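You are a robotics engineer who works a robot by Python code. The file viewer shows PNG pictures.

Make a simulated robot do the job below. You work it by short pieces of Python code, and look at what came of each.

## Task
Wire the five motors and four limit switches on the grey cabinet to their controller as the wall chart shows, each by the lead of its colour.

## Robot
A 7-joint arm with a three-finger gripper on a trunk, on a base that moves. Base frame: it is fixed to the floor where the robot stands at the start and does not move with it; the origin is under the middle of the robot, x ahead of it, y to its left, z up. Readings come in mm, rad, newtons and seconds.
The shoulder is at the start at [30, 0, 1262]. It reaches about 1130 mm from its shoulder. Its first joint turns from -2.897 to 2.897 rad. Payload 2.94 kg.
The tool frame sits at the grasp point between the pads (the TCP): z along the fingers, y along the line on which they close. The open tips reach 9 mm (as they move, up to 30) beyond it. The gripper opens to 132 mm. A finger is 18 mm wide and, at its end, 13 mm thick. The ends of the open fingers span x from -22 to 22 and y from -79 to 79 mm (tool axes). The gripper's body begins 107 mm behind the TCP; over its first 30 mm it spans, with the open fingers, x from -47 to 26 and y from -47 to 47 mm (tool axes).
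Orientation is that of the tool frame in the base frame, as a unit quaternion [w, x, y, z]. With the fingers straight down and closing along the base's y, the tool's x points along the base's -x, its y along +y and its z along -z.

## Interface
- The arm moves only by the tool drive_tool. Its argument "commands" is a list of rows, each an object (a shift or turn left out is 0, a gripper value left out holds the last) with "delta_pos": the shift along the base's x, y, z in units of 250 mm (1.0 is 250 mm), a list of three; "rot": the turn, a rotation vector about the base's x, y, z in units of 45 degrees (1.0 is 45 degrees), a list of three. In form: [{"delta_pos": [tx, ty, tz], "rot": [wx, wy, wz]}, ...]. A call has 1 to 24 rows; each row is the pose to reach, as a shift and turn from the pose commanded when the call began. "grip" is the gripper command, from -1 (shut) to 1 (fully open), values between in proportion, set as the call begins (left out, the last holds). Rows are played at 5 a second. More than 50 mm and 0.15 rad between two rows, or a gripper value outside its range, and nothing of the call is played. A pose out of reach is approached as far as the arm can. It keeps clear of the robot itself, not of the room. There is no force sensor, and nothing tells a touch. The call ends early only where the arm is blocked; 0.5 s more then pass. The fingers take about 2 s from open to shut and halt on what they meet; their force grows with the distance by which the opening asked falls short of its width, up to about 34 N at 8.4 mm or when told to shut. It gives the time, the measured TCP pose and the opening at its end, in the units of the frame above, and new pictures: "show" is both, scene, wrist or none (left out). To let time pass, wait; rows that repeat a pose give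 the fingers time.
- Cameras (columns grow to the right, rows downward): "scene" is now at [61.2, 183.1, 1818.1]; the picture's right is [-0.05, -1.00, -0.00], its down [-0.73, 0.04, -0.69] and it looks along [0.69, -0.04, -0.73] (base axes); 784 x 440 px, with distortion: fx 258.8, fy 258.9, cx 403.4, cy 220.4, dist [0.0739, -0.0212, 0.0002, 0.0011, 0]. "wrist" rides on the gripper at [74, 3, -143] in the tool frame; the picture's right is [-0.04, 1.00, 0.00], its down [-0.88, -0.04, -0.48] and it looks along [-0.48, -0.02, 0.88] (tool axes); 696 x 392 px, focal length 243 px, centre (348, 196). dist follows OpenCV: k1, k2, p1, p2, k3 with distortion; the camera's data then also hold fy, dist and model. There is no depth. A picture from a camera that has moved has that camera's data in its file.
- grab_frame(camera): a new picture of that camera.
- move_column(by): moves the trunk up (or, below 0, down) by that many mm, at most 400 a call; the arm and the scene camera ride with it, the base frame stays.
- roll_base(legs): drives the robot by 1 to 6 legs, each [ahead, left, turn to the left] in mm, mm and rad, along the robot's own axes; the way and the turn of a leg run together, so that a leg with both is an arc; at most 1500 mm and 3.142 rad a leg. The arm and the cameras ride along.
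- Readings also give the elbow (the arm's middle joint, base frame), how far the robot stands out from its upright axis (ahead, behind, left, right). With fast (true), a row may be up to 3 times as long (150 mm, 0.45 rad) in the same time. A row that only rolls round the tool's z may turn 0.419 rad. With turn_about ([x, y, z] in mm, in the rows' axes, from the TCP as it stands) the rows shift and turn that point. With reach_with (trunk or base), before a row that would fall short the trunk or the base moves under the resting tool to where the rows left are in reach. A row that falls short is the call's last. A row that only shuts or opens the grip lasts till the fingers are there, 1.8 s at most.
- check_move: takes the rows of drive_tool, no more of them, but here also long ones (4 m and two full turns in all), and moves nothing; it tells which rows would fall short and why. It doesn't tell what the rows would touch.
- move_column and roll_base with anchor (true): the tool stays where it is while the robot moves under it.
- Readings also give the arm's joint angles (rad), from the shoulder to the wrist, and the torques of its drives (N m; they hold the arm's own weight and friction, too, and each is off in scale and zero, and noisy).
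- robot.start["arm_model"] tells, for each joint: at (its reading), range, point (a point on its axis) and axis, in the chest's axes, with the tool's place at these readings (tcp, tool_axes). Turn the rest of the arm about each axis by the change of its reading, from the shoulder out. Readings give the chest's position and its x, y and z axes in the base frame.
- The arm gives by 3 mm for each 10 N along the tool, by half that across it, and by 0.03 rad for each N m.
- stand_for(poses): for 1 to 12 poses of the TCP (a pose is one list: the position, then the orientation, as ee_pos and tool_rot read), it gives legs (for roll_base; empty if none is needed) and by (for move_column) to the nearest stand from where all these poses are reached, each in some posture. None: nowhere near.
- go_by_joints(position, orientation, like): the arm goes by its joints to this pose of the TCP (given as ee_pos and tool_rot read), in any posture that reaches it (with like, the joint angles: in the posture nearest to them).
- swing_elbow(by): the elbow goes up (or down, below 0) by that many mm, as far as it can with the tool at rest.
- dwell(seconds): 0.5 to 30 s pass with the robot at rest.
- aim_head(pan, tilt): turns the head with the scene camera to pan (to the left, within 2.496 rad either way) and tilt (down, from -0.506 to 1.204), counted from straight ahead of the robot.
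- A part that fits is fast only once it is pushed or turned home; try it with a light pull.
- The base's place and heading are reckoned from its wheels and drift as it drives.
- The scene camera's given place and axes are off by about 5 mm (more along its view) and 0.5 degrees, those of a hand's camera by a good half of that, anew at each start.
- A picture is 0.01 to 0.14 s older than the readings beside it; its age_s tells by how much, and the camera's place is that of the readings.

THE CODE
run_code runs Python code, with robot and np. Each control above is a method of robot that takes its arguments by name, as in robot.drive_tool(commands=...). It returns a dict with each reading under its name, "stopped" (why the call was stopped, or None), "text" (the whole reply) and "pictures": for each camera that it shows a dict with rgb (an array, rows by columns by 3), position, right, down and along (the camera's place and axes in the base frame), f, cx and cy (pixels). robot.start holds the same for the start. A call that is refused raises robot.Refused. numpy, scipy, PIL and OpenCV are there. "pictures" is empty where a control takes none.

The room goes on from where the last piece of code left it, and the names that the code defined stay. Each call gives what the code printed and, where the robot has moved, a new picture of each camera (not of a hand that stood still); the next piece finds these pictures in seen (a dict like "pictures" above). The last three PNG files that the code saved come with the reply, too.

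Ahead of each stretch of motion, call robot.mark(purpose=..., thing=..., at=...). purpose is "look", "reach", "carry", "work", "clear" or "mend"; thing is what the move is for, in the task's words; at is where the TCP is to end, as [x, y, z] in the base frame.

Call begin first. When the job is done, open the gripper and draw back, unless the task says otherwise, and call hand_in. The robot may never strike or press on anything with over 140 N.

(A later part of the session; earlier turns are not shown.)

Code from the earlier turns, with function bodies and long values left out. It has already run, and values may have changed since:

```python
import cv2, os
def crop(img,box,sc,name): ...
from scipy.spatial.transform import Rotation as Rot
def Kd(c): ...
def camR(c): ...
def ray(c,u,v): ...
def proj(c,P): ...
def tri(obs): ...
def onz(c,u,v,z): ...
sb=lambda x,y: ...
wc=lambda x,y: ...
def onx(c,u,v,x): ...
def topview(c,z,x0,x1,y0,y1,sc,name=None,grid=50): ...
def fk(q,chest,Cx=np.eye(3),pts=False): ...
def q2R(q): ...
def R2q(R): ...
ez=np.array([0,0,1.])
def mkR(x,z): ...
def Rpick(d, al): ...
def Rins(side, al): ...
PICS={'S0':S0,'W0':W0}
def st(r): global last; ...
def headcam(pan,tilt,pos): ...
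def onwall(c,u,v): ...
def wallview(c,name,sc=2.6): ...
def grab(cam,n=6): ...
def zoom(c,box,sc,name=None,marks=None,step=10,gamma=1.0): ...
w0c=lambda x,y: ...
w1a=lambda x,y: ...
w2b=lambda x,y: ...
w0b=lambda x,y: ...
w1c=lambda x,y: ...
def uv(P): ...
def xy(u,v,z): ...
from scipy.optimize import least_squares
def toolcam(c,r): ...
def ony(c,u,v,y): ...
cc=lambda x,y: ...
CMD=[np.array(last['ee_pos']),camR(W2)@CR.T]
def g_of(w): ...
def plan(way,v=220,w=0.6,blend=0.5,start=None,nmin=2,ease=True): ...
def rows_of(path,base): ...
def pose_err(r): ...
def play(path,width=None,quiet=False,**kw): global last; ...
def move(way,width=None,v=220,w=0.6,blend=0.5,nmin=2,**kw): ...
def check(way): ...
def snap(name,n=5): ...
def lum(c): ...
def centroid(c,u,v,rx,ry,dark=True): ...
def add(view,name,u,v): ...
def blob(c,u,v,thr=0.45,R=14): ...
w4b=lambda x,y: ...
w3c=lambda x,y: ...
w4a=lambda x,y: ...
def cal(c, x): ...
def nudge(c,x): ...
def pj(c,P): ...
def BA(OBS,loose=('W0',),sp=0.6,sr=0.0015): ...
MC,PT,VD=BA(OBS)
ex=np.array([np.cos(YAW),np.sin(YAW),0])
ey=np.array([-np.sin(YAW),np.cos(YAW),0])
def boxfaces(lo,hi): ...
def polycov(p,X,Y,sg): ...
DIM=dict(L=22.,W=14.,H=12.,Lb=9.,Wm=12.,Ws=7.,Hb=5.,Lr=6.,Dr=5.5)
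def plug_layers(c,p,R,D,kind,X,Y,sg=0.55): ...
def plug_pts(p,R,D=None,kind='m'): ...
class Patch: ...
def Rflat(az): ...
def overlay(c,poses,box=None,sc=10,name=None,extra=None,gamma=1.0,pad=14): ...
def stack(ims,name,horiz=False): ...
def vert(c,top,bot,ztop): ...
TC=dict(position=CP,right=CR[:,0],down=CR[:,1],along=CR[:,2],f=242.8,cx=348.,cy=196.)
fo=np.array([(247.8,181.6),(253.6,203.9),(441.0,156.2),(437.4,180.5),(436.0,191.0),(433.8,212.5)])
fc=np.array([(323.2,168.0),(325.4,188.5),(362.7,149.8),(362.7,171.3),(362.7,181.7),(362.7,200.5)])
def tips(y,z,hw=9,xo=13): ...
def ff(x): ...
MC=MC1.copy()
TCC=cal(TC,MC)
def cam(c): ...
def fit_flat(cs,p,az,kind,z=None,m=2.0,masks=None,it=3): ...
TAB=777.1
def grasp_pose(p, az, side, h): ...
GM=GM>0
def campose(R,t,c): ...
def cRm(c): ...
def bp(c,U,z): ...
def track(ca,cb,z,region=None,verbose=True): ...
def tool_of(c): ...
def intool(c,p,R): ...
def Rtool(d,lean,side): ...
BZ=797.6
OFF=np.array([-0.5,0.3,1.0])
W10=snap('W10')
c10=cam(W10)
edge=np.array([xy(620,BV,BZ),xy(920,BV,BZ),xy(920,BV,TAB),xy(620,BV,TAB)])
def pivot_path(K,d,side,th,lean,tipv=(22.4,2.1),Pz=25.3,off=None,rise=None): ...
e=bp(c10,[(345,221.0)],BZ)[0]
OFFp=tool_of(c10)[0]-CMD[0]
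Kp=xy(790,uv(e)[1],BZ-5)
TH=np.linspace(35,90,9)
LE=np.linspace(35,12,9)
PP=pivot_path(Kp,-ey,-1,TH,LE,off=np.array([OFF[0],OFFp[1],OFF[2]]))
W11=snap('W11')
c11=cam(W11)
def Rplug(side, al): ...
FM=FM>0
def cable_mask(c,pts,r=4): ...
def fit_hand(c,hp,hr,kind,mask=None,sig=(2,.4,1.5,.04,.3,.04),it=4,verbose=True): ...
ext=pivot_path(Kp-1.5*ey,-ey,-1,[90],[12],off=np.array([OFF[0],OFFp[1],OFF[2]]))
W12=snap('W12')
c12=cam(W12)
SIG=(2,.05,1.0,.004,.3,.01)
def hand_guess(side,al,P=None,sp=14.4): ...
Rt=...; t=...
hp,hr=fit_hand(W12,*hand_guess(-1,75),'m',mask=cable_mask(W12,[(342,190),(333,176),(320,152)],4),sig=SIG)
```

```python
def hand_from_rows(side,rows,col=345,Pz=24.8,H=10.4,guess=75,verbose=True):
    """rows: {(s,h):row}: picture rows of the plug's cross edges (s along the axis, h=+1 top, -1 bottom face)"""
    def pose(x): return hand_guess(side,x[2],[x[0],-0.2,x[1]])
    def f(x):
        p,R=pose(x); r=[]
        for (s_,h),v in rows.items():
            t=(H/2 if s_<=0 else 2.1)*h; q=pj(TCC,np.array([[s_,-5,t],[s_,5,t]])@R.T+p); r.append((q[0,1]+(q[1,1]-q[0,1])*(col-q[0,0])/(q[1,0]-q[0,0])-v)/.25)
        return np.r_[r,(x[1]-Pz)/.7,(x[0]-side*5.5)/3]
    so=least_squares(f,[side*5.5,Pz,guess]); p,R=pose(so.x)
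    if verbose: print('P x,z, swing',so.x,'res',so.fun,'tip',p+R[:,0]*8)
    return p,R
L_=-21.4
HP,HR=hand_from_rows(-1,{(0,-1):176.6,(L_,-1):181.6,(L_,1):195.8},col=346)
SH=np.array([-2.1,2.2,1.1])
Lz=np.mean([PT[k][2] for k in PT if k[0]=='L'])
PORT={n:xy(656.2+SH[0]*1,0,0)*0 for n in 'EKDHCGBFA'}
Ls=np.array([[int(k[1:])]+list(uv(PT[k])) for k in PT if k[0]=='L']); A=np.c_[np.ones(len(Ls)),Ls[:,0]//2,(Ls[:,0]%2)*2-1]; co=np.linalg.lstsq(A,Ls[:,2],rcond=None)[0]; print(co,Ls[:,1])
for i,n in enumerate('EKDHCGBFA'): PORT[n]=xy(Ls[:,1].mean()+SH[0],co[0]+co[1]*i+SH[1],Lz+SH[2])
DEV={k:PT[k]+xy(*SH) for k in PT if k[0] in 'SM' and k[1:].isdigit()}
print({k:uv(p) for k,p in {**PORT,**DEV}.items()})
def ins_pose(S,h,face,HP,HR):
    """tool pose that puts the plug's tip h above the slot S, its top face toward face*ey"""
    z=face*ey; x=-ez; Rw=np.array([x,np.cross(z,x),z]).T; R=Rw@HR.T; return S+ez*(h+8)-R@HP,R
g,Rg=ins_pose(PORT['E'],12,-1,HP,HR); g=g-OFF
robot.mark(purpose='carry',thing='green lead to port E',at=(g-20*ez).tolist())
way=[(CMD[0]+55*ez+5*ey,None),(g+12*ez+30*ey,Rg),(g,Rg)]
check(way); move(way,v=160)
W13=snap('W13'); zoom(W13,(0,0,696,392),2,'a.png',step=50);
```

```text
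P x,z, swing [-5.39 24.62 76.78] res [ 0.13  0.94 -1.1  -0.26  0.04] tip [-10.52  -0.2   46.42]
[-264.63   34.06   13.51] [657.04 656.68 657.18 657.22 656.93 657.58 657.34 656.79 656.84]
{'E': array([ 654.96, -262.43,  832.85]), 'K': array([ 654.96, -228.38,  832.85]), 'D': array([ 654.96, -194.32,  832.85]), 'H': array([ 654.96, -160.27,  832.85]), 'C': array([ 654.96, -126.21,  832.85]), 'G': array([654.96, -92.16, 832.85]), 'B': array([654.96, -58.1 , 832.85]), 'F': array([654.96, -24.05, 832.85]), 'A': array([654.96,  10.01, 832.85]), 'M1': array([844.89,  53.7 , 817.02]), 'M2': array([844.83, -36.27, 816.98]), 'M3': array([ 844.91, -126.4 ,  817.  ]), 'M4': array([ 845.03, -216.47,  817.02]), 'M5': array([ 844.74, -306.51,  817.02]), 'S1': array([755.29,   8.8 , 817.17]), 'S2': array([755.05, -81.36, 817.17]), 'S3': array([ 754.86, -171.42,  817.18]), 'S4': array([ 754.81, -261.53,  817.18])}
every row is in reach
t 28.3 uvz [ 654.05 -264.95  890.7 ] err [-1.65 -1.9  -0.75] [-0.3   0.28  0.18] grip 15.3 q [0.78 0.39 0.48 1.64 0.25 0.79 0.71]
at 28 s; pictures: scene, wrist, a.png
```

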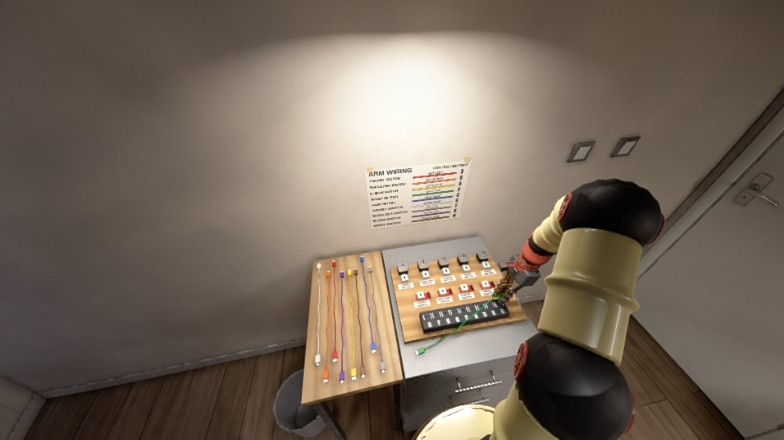

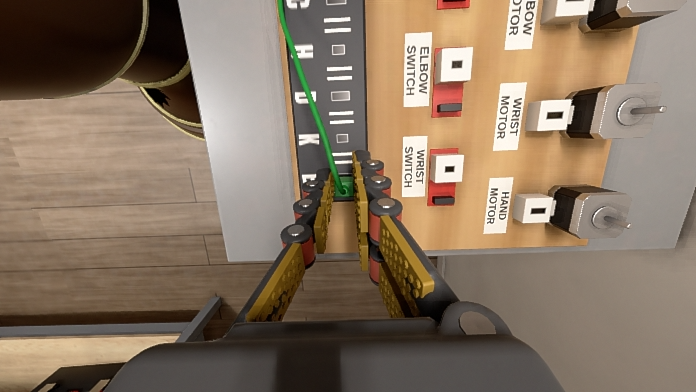

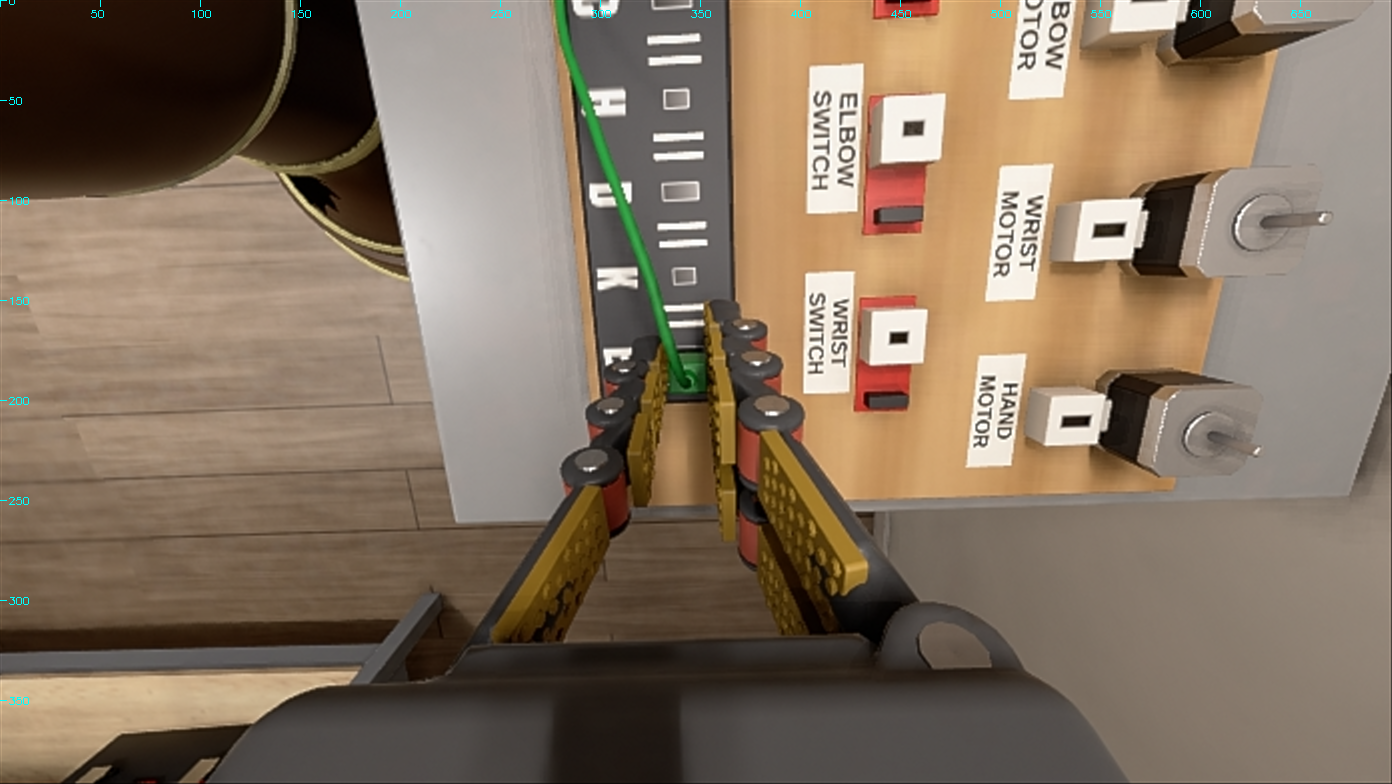

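```python
from scipy.ndimage import map_coordinates
MOD=dict(pu=654.96,pv=-262.43,pp=34.04,pz=832.85,lo=13.5,ll=10.8,lw=1.15,su=755.0,sv=8.8,mu=844.9,mv=53.7,dp=90.05,dz=817.1,bu=12.8,bv=12.8,mh=6.6,sh=3.9,st=2.6,yaw=0.)
PORTS='EKDHCGBFA'
def mxy(M,u,v,z):
    u=np.asarray(u,float);v=np.asarray(v,float); a=M['yaw']; uu=u-a*(v+130); vv=v+a*(u-750)
    return uu[...,None]*ex+vv[...,None]*ey+np.asarray(z+0*u)[...,None]*ez
def slot_uvz(n,M=None):
    M=M or MOD
    if n in PORTS: return M['pu'],M['pv']+M['pp']*PORTS.index(n),M['pz']
    return (M['su'],M['sv']-M['dp']*(int(n[1])-1),M['dz']) if n[0]=='S' else (M['mu'],M['mv']-M['dp']*(int(n[1])-1),M['dz'])
def slot(n): return mxy(MOD,*slot_uvz(n))
DEVS=['S1','S2','S3','S4','M1','M2','M3','M4','M5']; FULL=set()
def rects(M):
    out=[]
    for n in PORTS:
        u,v,z=slot_uvz(n,M); out+=[(u,v+k*M['lo'],z,M['ll'],M['lw'],1,n+'l') for k in(-1,1)]
    for n in DEVS:
        u,v,z=slot_uvz(n,M); out+=[(u,v,z,M['bu'],M['bv'],1,n+'b'),(u,v,z,M['mh'] if n[0]=='M' else M['sh'],M['st'],-1,n)]
    return out
def samples(M):
    U=[];N=[];pol=[];tag=[]
    for u,v,z,a,b,p,n in rects(M):
        big=n.endswith('b'); na=6 if n[-1] in 'lb' else 3; nb=6 if big else 1
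        for k in(-1,1):
            for t in (np.linspace(-.75,.75,na) if n[-1] in 'lb' else np.linspace(-.45,.45,na)): U.append((u+t*a,v+k*b,z));N.append((0,k));pol.append(p);tag.append(n)
            for t in (np.linspace(-.75,.75,nb) if nb>1 else [0]): U.append((u+k*a,v+t*b,z));N.append((k,0));pol.append(p);tag.append(n)
    U=np.array(U);N=np.array(N,float); return mxy(M,U[:,0],U[:,1],U[:,2]),N[:,:1]*ex+N[:,1:]*ey,np.array(pol),tag
GMo=np.zeros((392,696),'u1'); cv2.fillPoly(GMo,[np.array([(115,255),(250,175),(258,205),(185,300),(215,335),(440,320),(480,300),(425,215),(436,150),(470,150),(585,215),(545,350),(590,392),(90,392),(150,335)])],1); GMo=GMo>0
def edge_meas(c,M,rng,mask=GM,mg=9):
    P,N,pol,tag=samples(M); front=(P-c['position'])@c['along']>40; q=pj(c,P); T=np.cross(ez,N); t=pj(c,P+T*.5)-q; t/=np.linalg.norm(t,axis=1)[:,None]; n=np.c_[-t[:,1],t[:,0]]; n*=np.sign(np.sum(n*(pj(c,P+N*.5)-q),1))[:,None]
    ok=front&(q[:,0]>5)&(q[:,0]<690)&(q[:,1]>5)&(q[:,1]<386)&np.array([x not in FULL for x in tag]); qi=np.clip(q.round().astype(int),0,[695,391]); ok&=~mask[qi[:,1],qi[:,0]]
    ix=np.nonzero(ok)[0]; B=c['rgb'][...,2].astype('f4'); ss=np.arange(-rng-.5,rng+.51,.25)
    pr=np.mean([map_coordinates(B,(q[ix,None]+ss[None,:,None]*n[ix,None]+k*t[ix,None])[...,::-1].transpose(2,0,1),order=3,mode='nearest') for k in(-.6,.6)],0)
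    g=-(pr[:,4:]-pr[:,:-4])*pol[ix,None]; sg=ss[2:-2]; gw=g*np.exp(-.5*(sg/(rng*1.2))**2); j=np.clip(gw.argmax(1),1,len(sg)-2); a=np.arange(len(ix))
    for _ in range(3): j=np.clip(j+(g[a,j+1]>g[a,j]).astype(int)-(g[a,j-1]>g[a,j]).astype(int),1,len(sg)-2)
    den=g[a,j-1]-2*g[a,j]+g[a,j+1]; d=sg[j]+.25*np.clip(.5*(g[a,j-1]-g[a,j+1])/np.minimum(den,-1e-6),-1,1); k=(g[a,j]>mg*2)&(np.abs(d)<rng-.2)
    ix=ix[k]; return ix,q[ix]+d[k,None]*n[ix],n[ix]
def register(c,mask=GM,verbose=True,sp=2.5,sr=.005,ret=False):
    x=np.zeros(6); P=samples(MOD)[0]; sg=np.array([sp]*3+[sr]*3)
    # coarse: best horizontal shift by edge strength
    B=cv2.GaussianBlur(c['rgb'][...,2].astype('f4'),(0,0),.7); _,N,pol,tag=samples(MOD); best=(-1e9,0,0); use=np.array([t not in FULL for t in tag])
    for du in np.arange(-6,6.1,.75):
        for dv in np.arange(-6,6.1,.75):
            sh=du*ex+dv*ey; a=pj(c,P-sh-N*.7);b=pj(c,P-sh+N*.7); k=use&(a[:,0]>3)&(a[:,0]<692)&(a[:,1]>3)&(a[:,1]<388)&((P-c['position'])@c['along']>40); k[k]=~mask[a[k,1].astype(int),a[k,0].astype(int)]
            sc=np.sum(np.clip((map_coordinates(B,a[k].T[::-1],order=1)-map_coordinates(B,b[k].T[::-1],order=1))*pol[k],-60,60))
            if sc>best[0]: best=(sc,du,dv)
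    x[:3]=best[1]*ex+best[2]*ey
    for rng in(3,2,1.5,1.5):
        ix,q,n=edge_meas(nudge(c,x),MOD,rng,mask)
        so=least_squares(lambda y:np.r_[np.sum((pj(nudge(c,y),P[ix])-q)*n,1)/.25,y/sg],x,loss='cauchy',x_scale=sg); x=so.x
    if verbose: print('reg n',len(ix),'med px %.2f'%(np.median(np.abs(so.fun[:-6]))*.25),'corr',uv(x[:3]),uv(np.degrees(x[3:])))
    return (nudge(c,x),x,(ix,q,n)) if ret else nudge(c,x)
VIEWS={}
for n in('W1','W2','W3','W4','W13'):
    VIEWS[n]=register(cam(PICS[n]),GMo if n in('W1','W2') else GM,ret=True)
def joint(names,free=True):
    global MC,TCC
    keys=list(MOD); m0=np.array([MOD[k] for k in keys]); dat=[VIEWS[n][2] for n in names]
    def f(x):
        M=dict(zip(keys,x[:len(keys)])); P=samples(M)[0]; m=x[len(keys):len(keys)+6]; V=x[len(keys)+6:len(keys)+6+6*len(names)].reshape(-1,6); z0,z1,hw,xo,y0,y1=x[-6:]; c=cal(TC,m)
        r=[(pj(c,tips(y0,z0,hw,xo))-fo).ravel()/.5,(pj(c,tips(y1,z1,hw,xo))-fc).ravel()/.5,m[:3]/.006,m[3:]/2.5,[(z0-9)/.7,(y0-65.9)/.7,(y1-14.8)/.5]]
        for n,(ix,q,nn),d in zip(names,dat,V):
            e=np.sum((pj(nudge(cal(PICS[n],m),d),P[ix])-q)*nn,1)/.25; r+=[np.sign(e)*np.sqrt(np.log1p(e*e))*.5,d/np.array([.8]*3+[.0015]*3)]
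        return np.concatenate(r)
    so=least_squares(f,np.r_[m0,MC,np.ravel([VIEWS[n][1] for n in names]),9,30,8.7,12.9,65.5,14.9],x_scale='jac',max_nfev=25); x=so.x; sd=np.sqrt(np.diag(np.linalg.inv(so.jac.T@so.jac))); k=len(keys)
    MOD.update(zip(keys,map(float,x[:k]))); MC=x[k:k+6].copy(); TCC=cal(TC,MC)
    print({a:round(b,4 if a=='yaw' else 2) for a,b in MOD.items()}); print('mount',np.degrees(MC[:3]),MC[3:],'sd',np.degrees(sd[k:k+3]),sd[k+3:k+6],'fingers',x[-6:],TCC['position'])
    for n,d in zip(names,x[k+6:-6].reshape(-1,6)): print(n,uv(d[:3]),uv(np.degrees(d[3:])))
joint(list(VIEWS))
for n in VIEWS: VIEWS[n]=register(cam(PICS[n]),GMo if n in('W1','W2') else GM,ret=True)
joint(list(VIEWS))
c13,x,(ix,q,n)=register(cam(W13),ret=True)
zoom(c13,(300,10,580,230),4.6,'a.png',marks=q,step=20);
```

```text
reg n 429 med px 0.19 corr [-1.21  0.21 -0.44] [ 0.07 -0.29 -0.  ]
reg n 385 med px 0.25 corr [ 0.08  0.13 -0.49] [-0.11 -0.22  0.03]
reg n 238 med px 0.19 corr [-0.58  0.01 -0.12] [-0.02 -0.36  0.08]
reg n 64 med px 0.17 corr [0.06 0.03 1.37] [-0.01 -0.01 -0.02]
reg n 222 med px 0.23 corr [1.71 0.18 0.65] [-0.22 -0.16 -0.04]
{'pu': 653.92, 'pv': -262.5, 'pp': 34.03, 'pz': 833.7, 'lo': 13.51, 'll': 10.15, 'lw': 1.4, 'su': 753.95, 'sv': 8.8, 'mu': 843.82, 'mv': 53.88, 'dp': 90.05, 'dz': 816.89, 'bu': 12.92, 'bv': 12.99, 'mh': 6.94, 'sh': 4.36, 'st': 2.81, 'yaw': -0.0018}
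mount [ 0.38 -0.03  0.05] [ 2.33 -1.76 -2.93] sd [0.08 0.07 0.08] [0.24 0.42 1.26] fingers [ 9.06 30.14  8.76 12.94 65.76 15.02] [  76.7     6.5  -144.06]
W1 [-0.56  0.45 -0.03] [ 0.05  0.05 -0.01]
W2 [-0.08 -0.06 -0.62] [-0.03  0.03  0.02]
W3 [ 0.12  0.01 -0.41] [-0.01 -0.03  0.05]
W4 [-0.23  0.08  0.71] [-0.03  0.01 -0.02]
W13 [ 0.75 -0.48  0.35] [-0.04 -0.03 -0.05]
reg n 426 med px 0.11 corr [-0.55  0.28 -0.13] [ 0.09  0.05 -0.02]
reg n 387 med px 0.13 corr [ 0.03 -0.05 -0.57] [-0.03  0.05  0.02]
reg n 237 med px 0.14 corr [-0.26  0.02 -0.58] [-0.01 -0.11  0.06]
reg n 64 med px 0.14 corr [ 0.24 -0.81  3.42] [ 0.46  0.   -0.12]
reg n 223 med px 0.16 corr [ 0.81 -0.39  0.38] [-0.06 -0.02 -0.05]
{'pu': 653.92, 'pv': -262.5, 'pp': 34.03, 'pz': 833.69, 'lo': 13.51, 'll': 10.15, 'lw': 1.4, 'su': 753.94, 'sv': 8.8, 'mu': 843.83, 'mv': 53.89, 'dp': 90.05, 'dz': 816.87, 'bu': 12.92, 'bv': 12.99, 'mh': 6.93, 'sh': 4.37, 'st': 2.81, 'yaw': -0.0018}
mount [ 0.39 -0.03  0.05] [ 2.32 -1.74 -2.91] sd [0.08 0.07 0.08] [0.24 0.42 1.26] fingers [ 9.06 30.14  8.76 12.93 65.75 15.02] [  76.67    6.49 -144.05]
W1 [-0.54  0.45 -0.04] [ 0.05  0.05 -0.01]
W2 [-0.08 -0.07 -0.62] [-0.03  0.03  0.02]
W3 [ 0.11  0.02 -0.4 ] [-0.01 -0.03  0.05]
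W4 [-0.23  0.08  0.71] [-0.03  0.01 -0.02]
W13 [ 0.73 -0.48  0.35] [-0.04 -0.04 -0.05]
reg n 223 med px 0.16 corr [ 0.8  -0.37  0.38] [-0.07 -0.02 -0.05]
at 28 s; pictures: a.png
```

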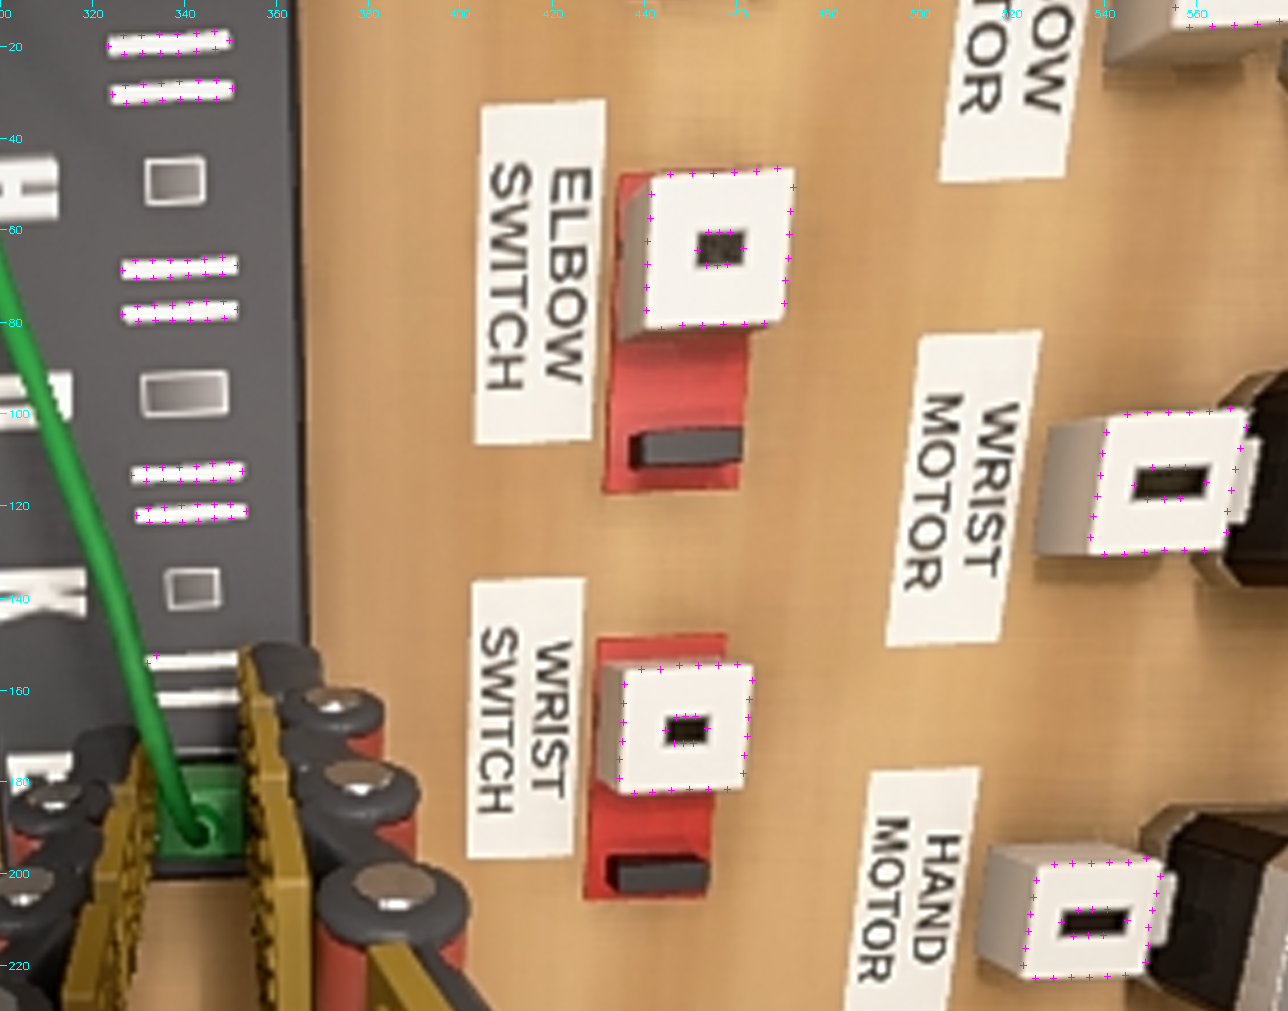

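```python
def profile(c,c0,c1,r0=165,r1=215):
    rr=np.arange(r0,r1,.1); cols=np.arange(c0,c1+.01,1.); cm=cols.mean()
    pr=np.array([np.mean([map_coordinates(c['rgb'][...,k].astype('f4'),[rr-(u-cm)*.04,np.full_like(rr,u)],order=3) for u in cols],0) for k in range(3)]).T
    g=np.linalg.norm(pr[10:]-pr[:-10],axis=1); r=rr[5:-5]; pk=[i for i in range(1,len(g)-1) if g[i]>g[i-1] and g[i]>=g[i+1] and g[i]>12]
    print('edges col %.1f:'%cm,' '.join('%.1f(%d)'%(r[i],g[i]) for i in pk)); return [(r[i],g[i]) for i in pk]
def slotquad(n):
    u,v,z=slot_uvz(n); a=6.9 if (n[0]=='M' or n in 'ABCDE') else 4.35; return mxy(MOD,u+np.array([-a,a,a,-a]),v+np.array([-2.8,-2.8,2.8,2.8]),z)
def status(c,n,HP,HR,show=None,kind='m'):
    t,Rt=tool_of(c); p=t+Rt@HP; R=Rt@HR; tip=p+R[:,0]*8; e=tip-slot(n); e=np.array([e@ex,e@ey,e[2]])
    ax=R[:,0]; tw=np.degrees(np.arctan((R[:,1]@ey)/(R[:,1]@ex)))
    print('tip-slot uvz',e,'tilt u,v deg %.1f %.1f'%(np.degrees(ax@ex),np.degrees(ax@ey)),'twist %.1f'%tw,'tool-cmd',uv(t-CMD[0]))
    if show: overlay(c,[(p,R,kind)],box=(322,158,366,212),sc=10,name=show,gamma=.7,extra=[slotquad(n)])
    return e,p,R
profile(W13,347,351);profile(W12,347,351)
HP,HR=hand_from_rows(-1,{(0,-1):176.6,(L_,-1):181.6,(L_,1):195.8},col=346)
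status(c13,'E',HP,HR,'a.png');
```

```text
edges col 349.0: 169.4(12) 171.1(17) 172.4(96) 173.7(116) 176.3(71) 177.8(18) 180.2(16) 181.5(47) 182.8(22) 186.1(20) 194.1(14) 195.5(50) 196.8(19) 199.4(41) 201.0(74) 202.7(13)
edges col 349.0: 171.4(24) 176.5(20) 180.7(31) 189.3(12) 194.1(20) 195.5(87) 196.8(14)
P x,z, swing [-5.39 24.59 76.77] res [ 0.15  1.07 -1.25 -0.3   0.04] tip [-10.52  -0.2   46.4 ]
tip-slot uvz [ 0.7  -1.86  9.9 ] tilt u,v deg -0.3 -0.3 twist 0.1 tool-cmd [-0.86 -1.25 -0.28]
at 28 s; pictures: a.png
```

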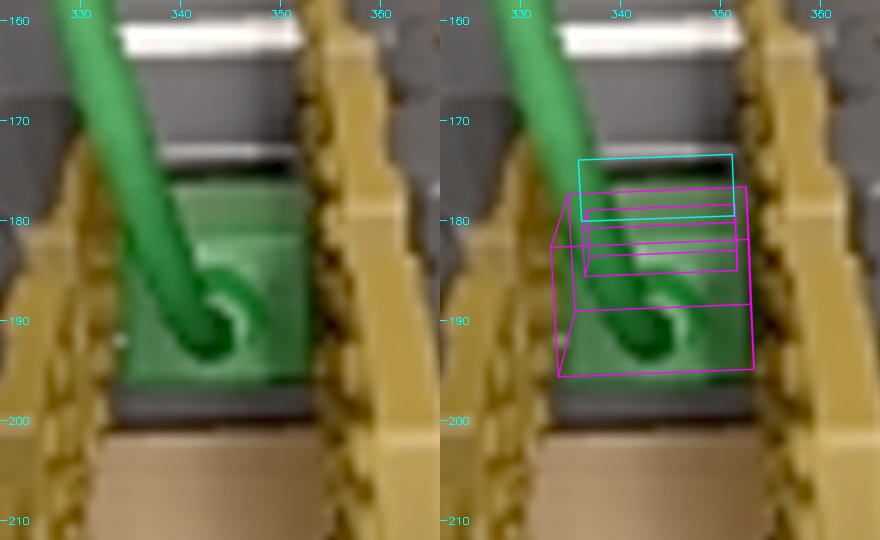

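```python
def hand_guess(side,al,P=None,sp=14.4): R=Rplug(side,al); return np.array([P[0],0,P[2]] if P is not None else [side*5.5,0,24.5])+R[:,0]*sp,R
HP,HR=hand_from_rows(-1,{(0,-1):176.3,(L_,-1):181.4,(L_,1):195.5},col=349,H=10.8)
e,p,R=status(c13,'E',HP,HR)
def shift(du,dv,dz,v=30,width=None,nmin=2): return move([(CMD[0]+du*ex+dv*ey+dz*ez,None)],v=v,width=width,nmin=nmin)
robot.mark(purpose='carry',thing='green lead into port E',at=(CMD[0]-18*ez).tolist())
shift(-e[0],-e[1],2.0-e[2])
W14=snap('W14'); c14=register(cam(W14)); print(last['joint torques'])
e,p,R=status(c14,'E',HP,HR,'a.png')
```

```text
P x,z, swing [-5.45 24.82 76.53] res [-0.01 -0.08  0.1   0.03  0.02] tip [-10.66   0.    46.6 ]
tip-slot uvz [ 0.9  -1.96  9.67] tilt u,v deg -0.3 -0.5 twist 0.1 tool-cmd [-0.86 -1.25 -0.28]
t 29.3 uvz [ 653.06 -261.44  885.  ] err [-1.74 -0.34  1.22] [-0.3   0.28  0.18] grip 15.3 q [0.78 0.39 0.48 1.65 0.25 0.78 0.71]
reg n 221 med px 0.16 corr [0.67 1.6  0.12] [-0.18  0.08  0.07]
[0.01, -24.38, -21.48, -9.58, 0.28, 0.62, -0.18]
tip-slot uvz [-0.24  0.89  2.85] tilt u,v deg -0.3 -0.6 twist 0.1 tool-cmd [-1.07 -0.34  0.57]
at 29 s; pictures: scene, wrist, a.png
```

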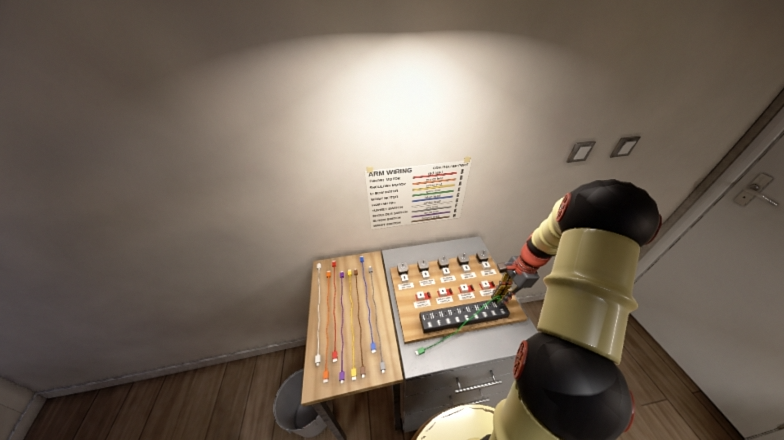

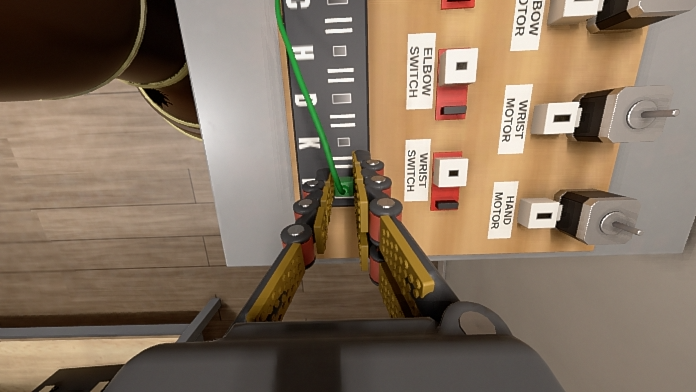

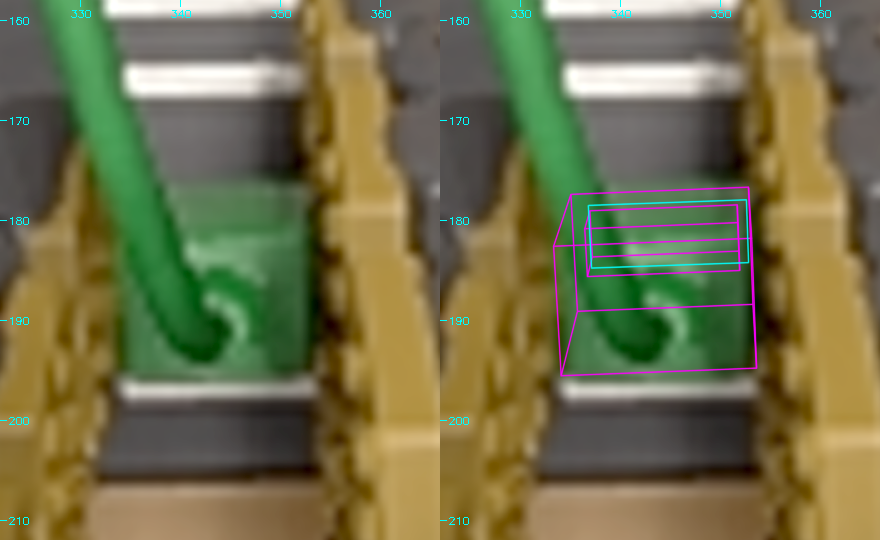

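```python
p0=CMD[0]+0.15*ex-0.65*ey
play([(p0-0.5*ez,CMD[1]),(p0-3.5*ez,CMD[1]),(p0-7*ez,CMD[1])])
W15=snap('W15'); c15=register(cam(W15)); print(last['joint torques']); profile(W15,347,351)
e,p,R=status(c15,'E',HP,HR,'a.png')
```

```text
t 30.2 uvz [ 653.89 -262.56  880.2 ] err [-1.06 -0.81  3.42] [-0.14  0.29  0.18] grip 15.3 q [0.78 0.4  0.49 1.64 0.25 0.78 0.7 ]
reg n 220 med px 0.16 corr [ 1.28 -0.01 -0.19] [-0.09  0.03  0.02]
[1.54, -20.66, -19.43, -9.73, -0.02, -0.57, -0.22]
edges col 349.0: 165.6(69) 166.4(21) 167.6(191) 176.1(33) 180.2(17) 181.5(47) 183.0(12) 186.2(22) 188.4(12) 192.6(15) 196.4(128) 198.3(132) 204.2(13) 205.4(46) 207.2(82) 208.7(22)
tip-slot uvz [ 0.34  0.58 -0.66] tilt u,v deg -0.4 -0.4 twist 0.1 tool-cmd [-0.63 -0.11  4.05]
at 30 s; pictures: scene, wrist, a.png
```

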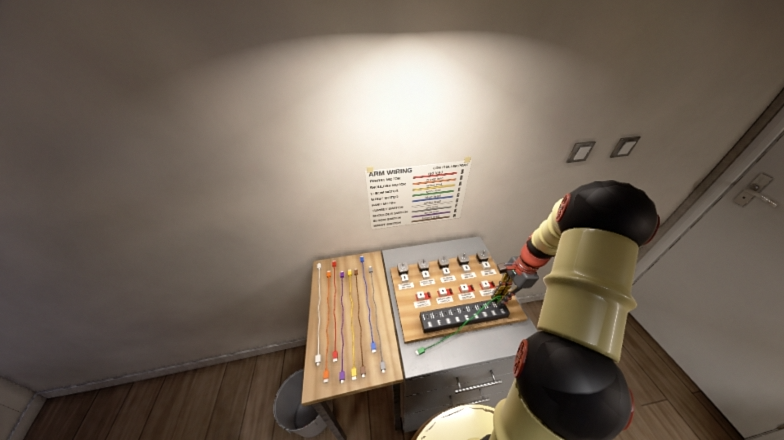

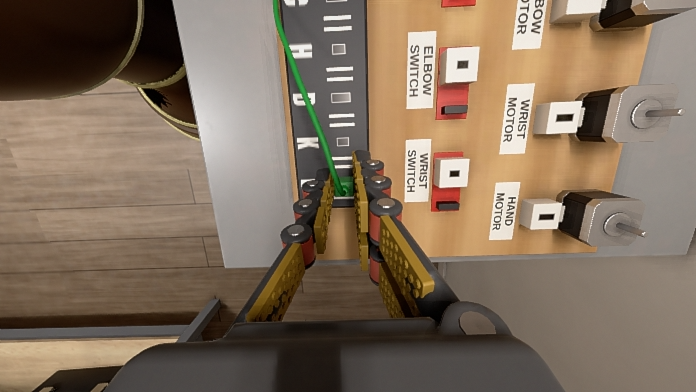

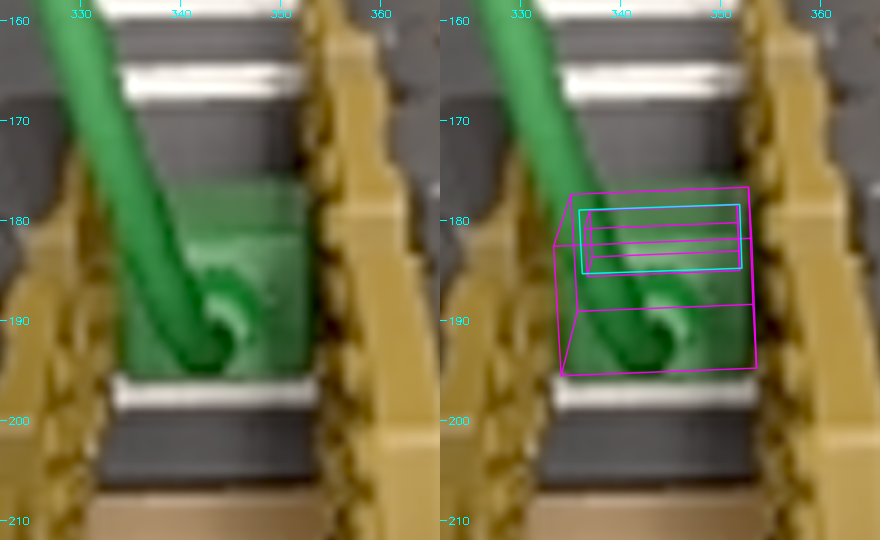

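```python
robot.mark(purpose='mend',thing='green lead into port E',at=(CMD[0]-4*ez).tolist())
p1=CMD[0]-0.3*ex-0.7*ey
play([(CMD[0]+4.5*ez,CMD[1]),(p1+5*ez,CMD[1]),(p1+4.5*ez,CMD[1]),(p1+2*ez,CMD[1]),(p1-0.5*ez,CMD[1])])
W16=snap('W16'); c16=register(cam(W16)); print(last['joint torques']); profile(W16,347,351)
e,p,R=status(c16,'E',HP,HR,'a.png')
```

```text
t 31.4 uvz [ 653.43 -263.01  880.4 ] err [-1.22 -0.56  4.12] [-0.05  0.05  0.16] grip 15.3 q [0.78 0.4  0.49 1.64 0.26 0.77 0.7 ]
reg n 220 med px 0.15 corr [1.44 0.04 1.19] [-0.18 -0.02 -0.03]
[1.5, -21.42, -19.94, -10.02, -0.24, -0.44, -0.2]
edges col 349.0: 166.7(184) 175.5(29) 182.1(55) 183.6(54) 186.2(14) 195.1(24) 196.4(155) 197.7(163) 199.4(13) 204.6(32) 206.4(103) 207.8(30)
tip-slot uvz [-0.12  0.04 -0.23] tilt u,v deg -0.1 -0.4 twist 0.1 tool-cmd [-1.04  0.03  4.99]
at 31 s; pictures: scene, wrist, a.png
```

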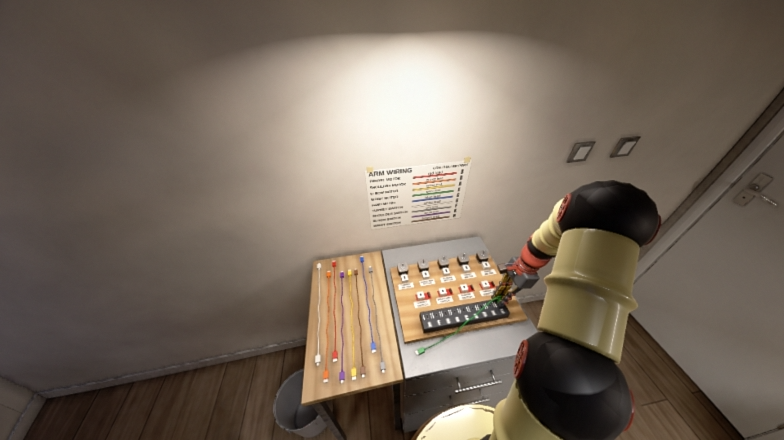

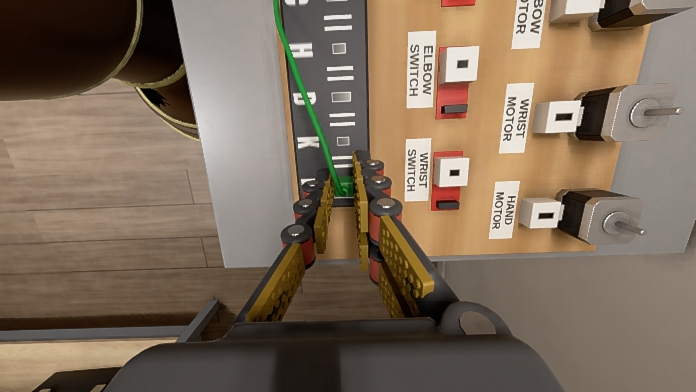

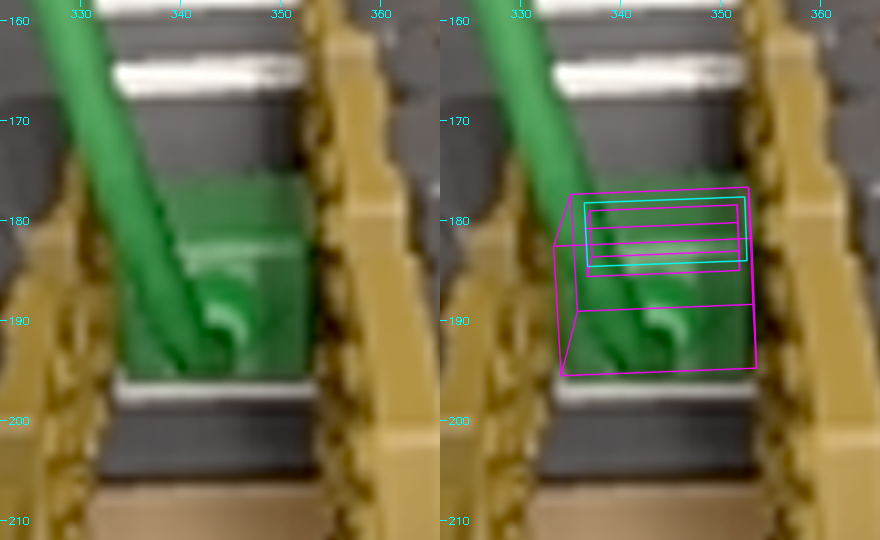

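```python
HP,HR=hand_from_rows(-1,{(0,-1):175.5,(L_,-1):182.4,(L_,1):196.4},col=349,H=10.8)
e,p,R=status(c16,'E',HP,HR)
def upright(R):
    a=np.cross(R[:,0],-ez); return Rot.from_rotvec(a).as_matrix()
Q=upright(R); tipc=CMD[0]+CMD[1]@(HP+HR[:,0]*8); pn=tipc+Q@(CMD[0]-tipc); Rn=Q@CMD[1]
play([(pn-1*ez,Rn),(pn-3*ez,Rn),(pn-5*ez,Rn)])
W17=snap('W17'); c17=register(cam(W17)); print(last['joint torques']); profile(W17,347,351)
e,p,R=status(c17,'E',HP,HR,'a.png')
```

```text
P x,z, swing [-5.68 24.74 80.46] res [ 0.05  0.25 -0.31 -0.09 -0.06] tip [-9.39  0.   46.83]
tip-slot uvz [-0.12  1.33 -0.16] tilt u,v deg -0.1 3.5 twist 0.1 tool-cmd [-1.04  0.03  4.99]
t 32.3 uvz [ 653.14 -261.23  874.3 ] err [-1.46 -1.71  3.01] [0.13 0.03 0.  ] grip 15.3 q [0.76 0.38 0.5  1.67 0.21 0.7  0.75]
reg n 210 med px 0.15 corr [ 1.93 -0.69  0.3 ] [ 0.01  0.01 -0.07]
[1.54, -20.42, -18.54, -7.83, -0.23, 0.03, -0.22]
edges col 349.0: 166.7(200) 183.0(61) 184.6(62) 196.4(58) 197.8(65) 204.8(28) 206.4(108) 207.8(31)
tip-slot uvz [ 0.13  0.13 -5.27] tilt u,v deg -0.0 0.3 twist 0.0 tool-cmd [-0.78 -1.41  4.88]
at 32 s; pictures: scene, wrist, a.png
```

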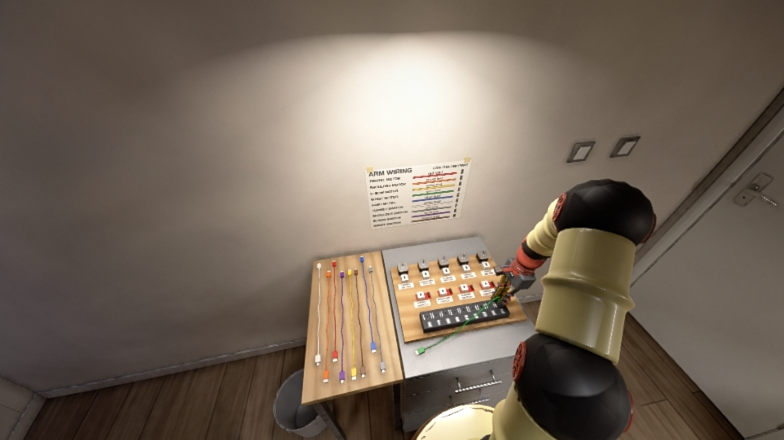

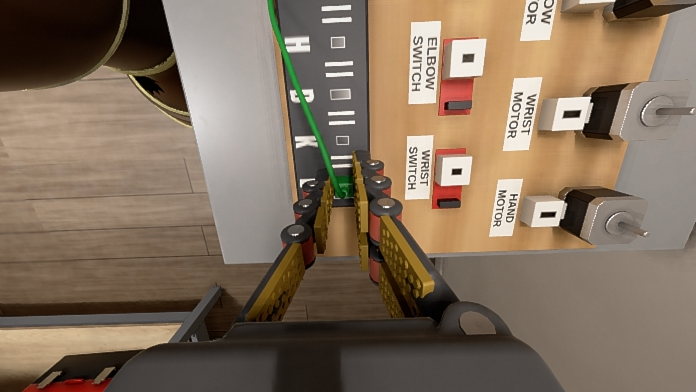

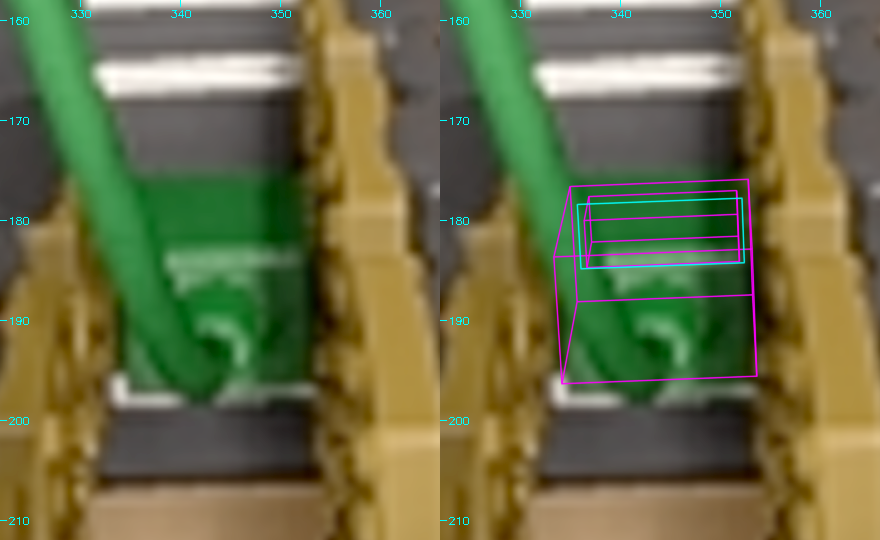

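```python
robot.mark(purpose='work',thing='green lead home into port E',at=(CMD[0]-7*ez).tolist())
p0=CMD[0]+0.5*ey
play([(p0-2.5*ez,CMD[1]),(p0-5*ez,CMD[1]),(p0-7*ez,CMD[1])])
W18=snap('W18'); c18=register(cam(W18)); print(last['joint torques']); profile(W18,347,351)
e,p,R=status(c18,'E',HP,HR,'a.png')
```

```text
t 33.2 uvz [ 652.45 -261.41  869.1 ] err [-2.14 -2.39  4.81] [-0.03  0.01  0.16] grip 15.3 q [0.75 0.39 0.51 1.67 0.21 0.7  0.75]
reg n 205 med px 0.16 corr [ 1.14 -0.54  0.42] [-0.05  0.03 -0.04]
[-0.28, -19.05, -17.23, -8.6, 0.07, -0.23, -0.13]
edges col 349.0: 166.6(18) 167.4(39) 168.7(191) 184.2(58) 185.6(46) 188.5(20) 197.0(13) 198.6(137) 200.5(158) 207.8(32) 209.5(93) 210.8(15)
tip-slot uvz [ -0.04   0.69 -11.21] tilt u,v deg -0.0 0.2 twist 0.1 tool-cmd [-0.95 -1.31  5.94]
at 33 s; pictures: scene, wrist, a.png
```

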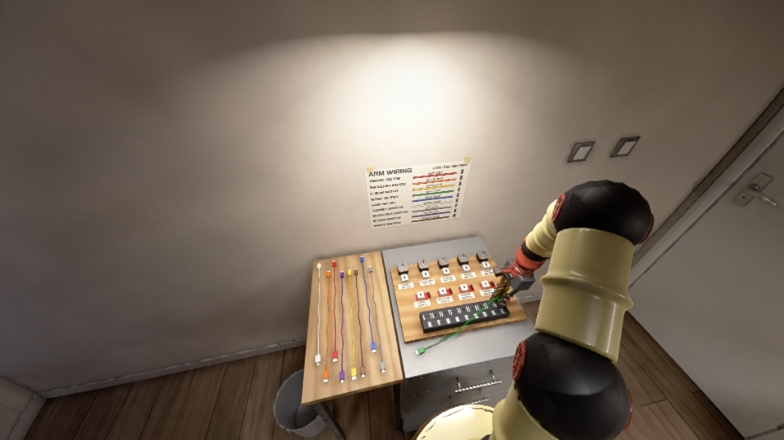

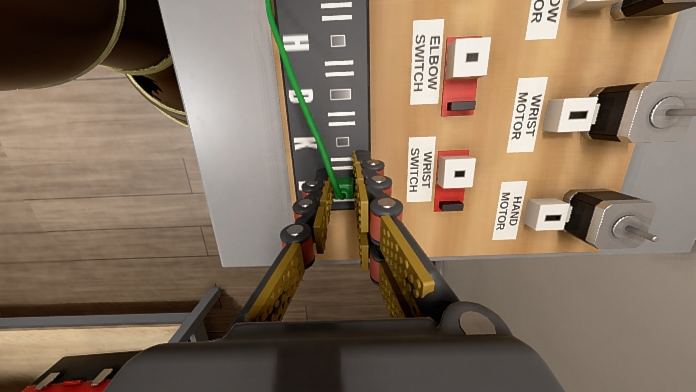

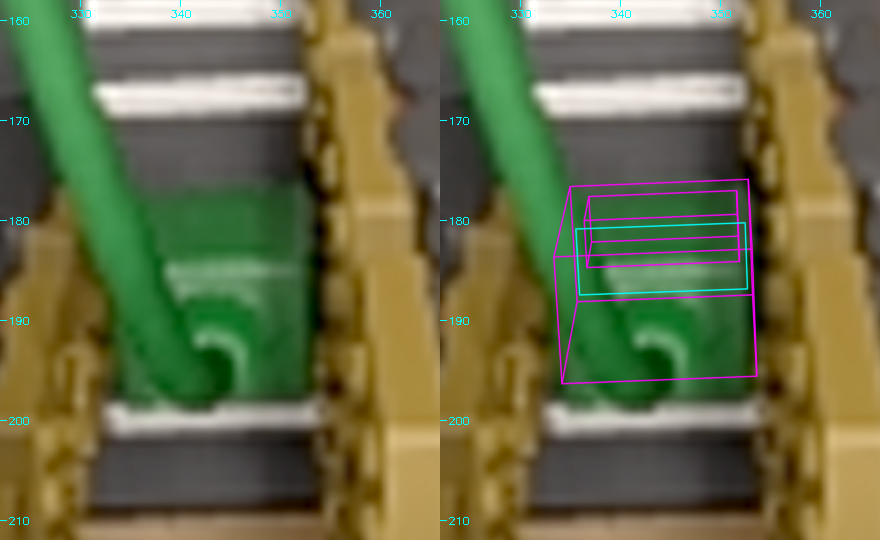

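```python
p0=CMD[0].copy()
play([(p0,CMD[1])]*3+[(p0-2.5*ez,CMD[1]),(p0-5*ez,CMD[1])],width=0)
W19=snap('W19'); c19=register(cam(W19)); print(last['joint torques']); profile(W19,347,351)
e,p,R=status(c19,'E',HP,HR)
def seated(n,face=-1,depth=8): z=face*ey; return slot(n)+ez*(8-depth),np.array([-ez,np.cross(z,-ez),z]).T
DIM.update(H=10.8,L=21.4,W=15.0)
stack([overlay(c,[(*seated('E'),'m')],box=(322,162,366,208),sc=10,gamma=.7) for c in(c18,c19)],'a.png')
```

```text
t 35.0 uvz [ 652.64 -260.38  868.6 ] err [-1.96 -1.36  9.31] [-0.18 -0.15 -0.01] grip 14.7 q [0.75 0.39 0.51 1.66 0.21 0.69 0.75]
reg n 204 med px 0.15 corr [ 0.01 -0.25 -0.87] [ 0.04 -0.09 -0.05]
[-0.07, -15.03, -14.41, -7.29, -0.01, -1.04, -0.23]
edges col 349.0: 166.2(150) 167.6(52) 169.5(152) 184.4(65) 185.7(42) 189.5(13) 199.3(148) 201.1(132) 208.3(34) 210.0(77) 211.8(15)
tip-slot uvz [  0.02   0.71 -12.31] tilt u,v deg 0.1 0.0 twist 0.1 tool-cmd [-0.96 -1.11  9.83]
at 35 s; pictures: scene, wrist, a.png
```

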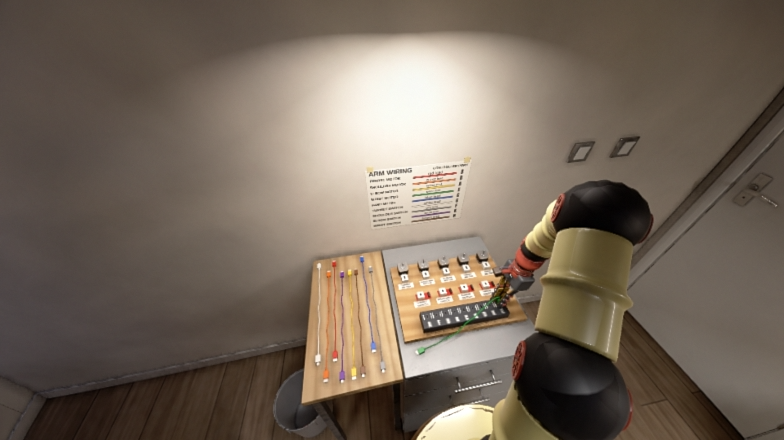

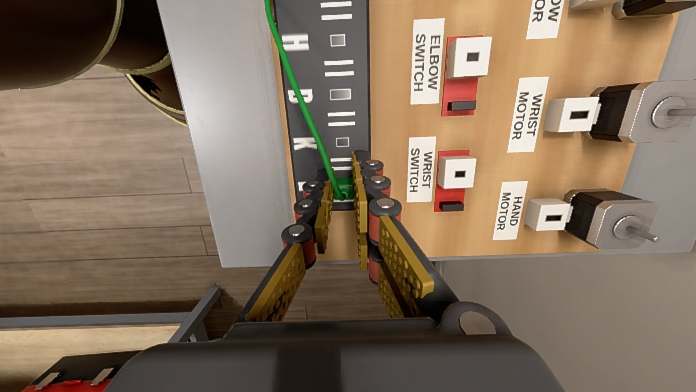

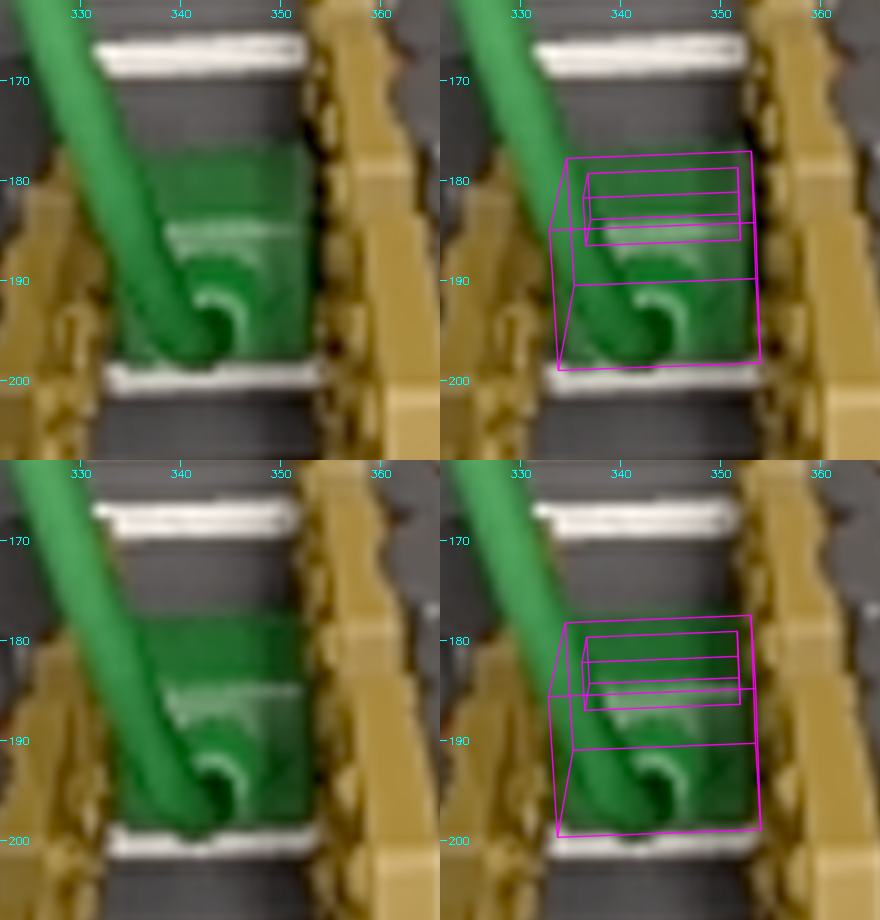

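```python
robot.mark(purpose='work',thing='light pull on the green plug in port E',at=(CMD[0]+13*ez).tolist())
shift(0,-0.6,12.5,v=40)
W20=snap('W20'); c20=register(cam(W20)); print(last['joint torques']); e,p,R=status(c20,'E',HP,HR)
robot.mark(purpose='clear',thing='green plug in port E',at=(CMD[0]+70*ez).tolist())
p0=CMD[0]-2*ez
play([(p0,CMD[1])]*2+plan([(p0+75*ez-25*ex,None)],v=150,start=(p0,CMD[1])),width=27)
W21=snap('W21'); c21=register(cam(W21))
stack([overlay(c,[(*seated('E'),'m')],sc=9,gamma=.7,pad=12) for c in(c20,c21)],'a.png')
S4=grab('scene',3); zoom(S4,(390,230,560,380),6,'b.png',step=20);
```

```text
t 36.0 uvz [ 652.75 -260.47  868.7 ] err [-1.85 -0.85 -3.09] [-0.1  -0.06 -0.01] grip 14.7 q [0.75 0.38 0.51 1.67 0.21 0.69 0.75]
reg n 204 med px 0.15 corr [ 0.16 -0.27 -0.94] [ 0.04 -0.06 -0.09]
[0.49, -27.25, -23.28, -10.08, 0.23, 1.19, -0.1]
tip-slot uvz [  0.02   0.74 -12.23] tilt u,v deg -0.1 0.1 twist 0.0 tool-cmd [-0.85 -0.53 -2.59]
t 37.7 uvz [ 627.95 -258.16  945.2 ] err [-1.65  1.45  0.41] [-0.02 -0.15  0.15] grip 27.0 q [0.78 0.24 0.46 1.75 0.19 0.8  0.76]
reg n 244 med px 0.17 corr [ 0.96  1.15 -1.91] [-0.07  0.   -0.07]
at 38 s; pictures: scene, wrist, a.png, b.png
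```

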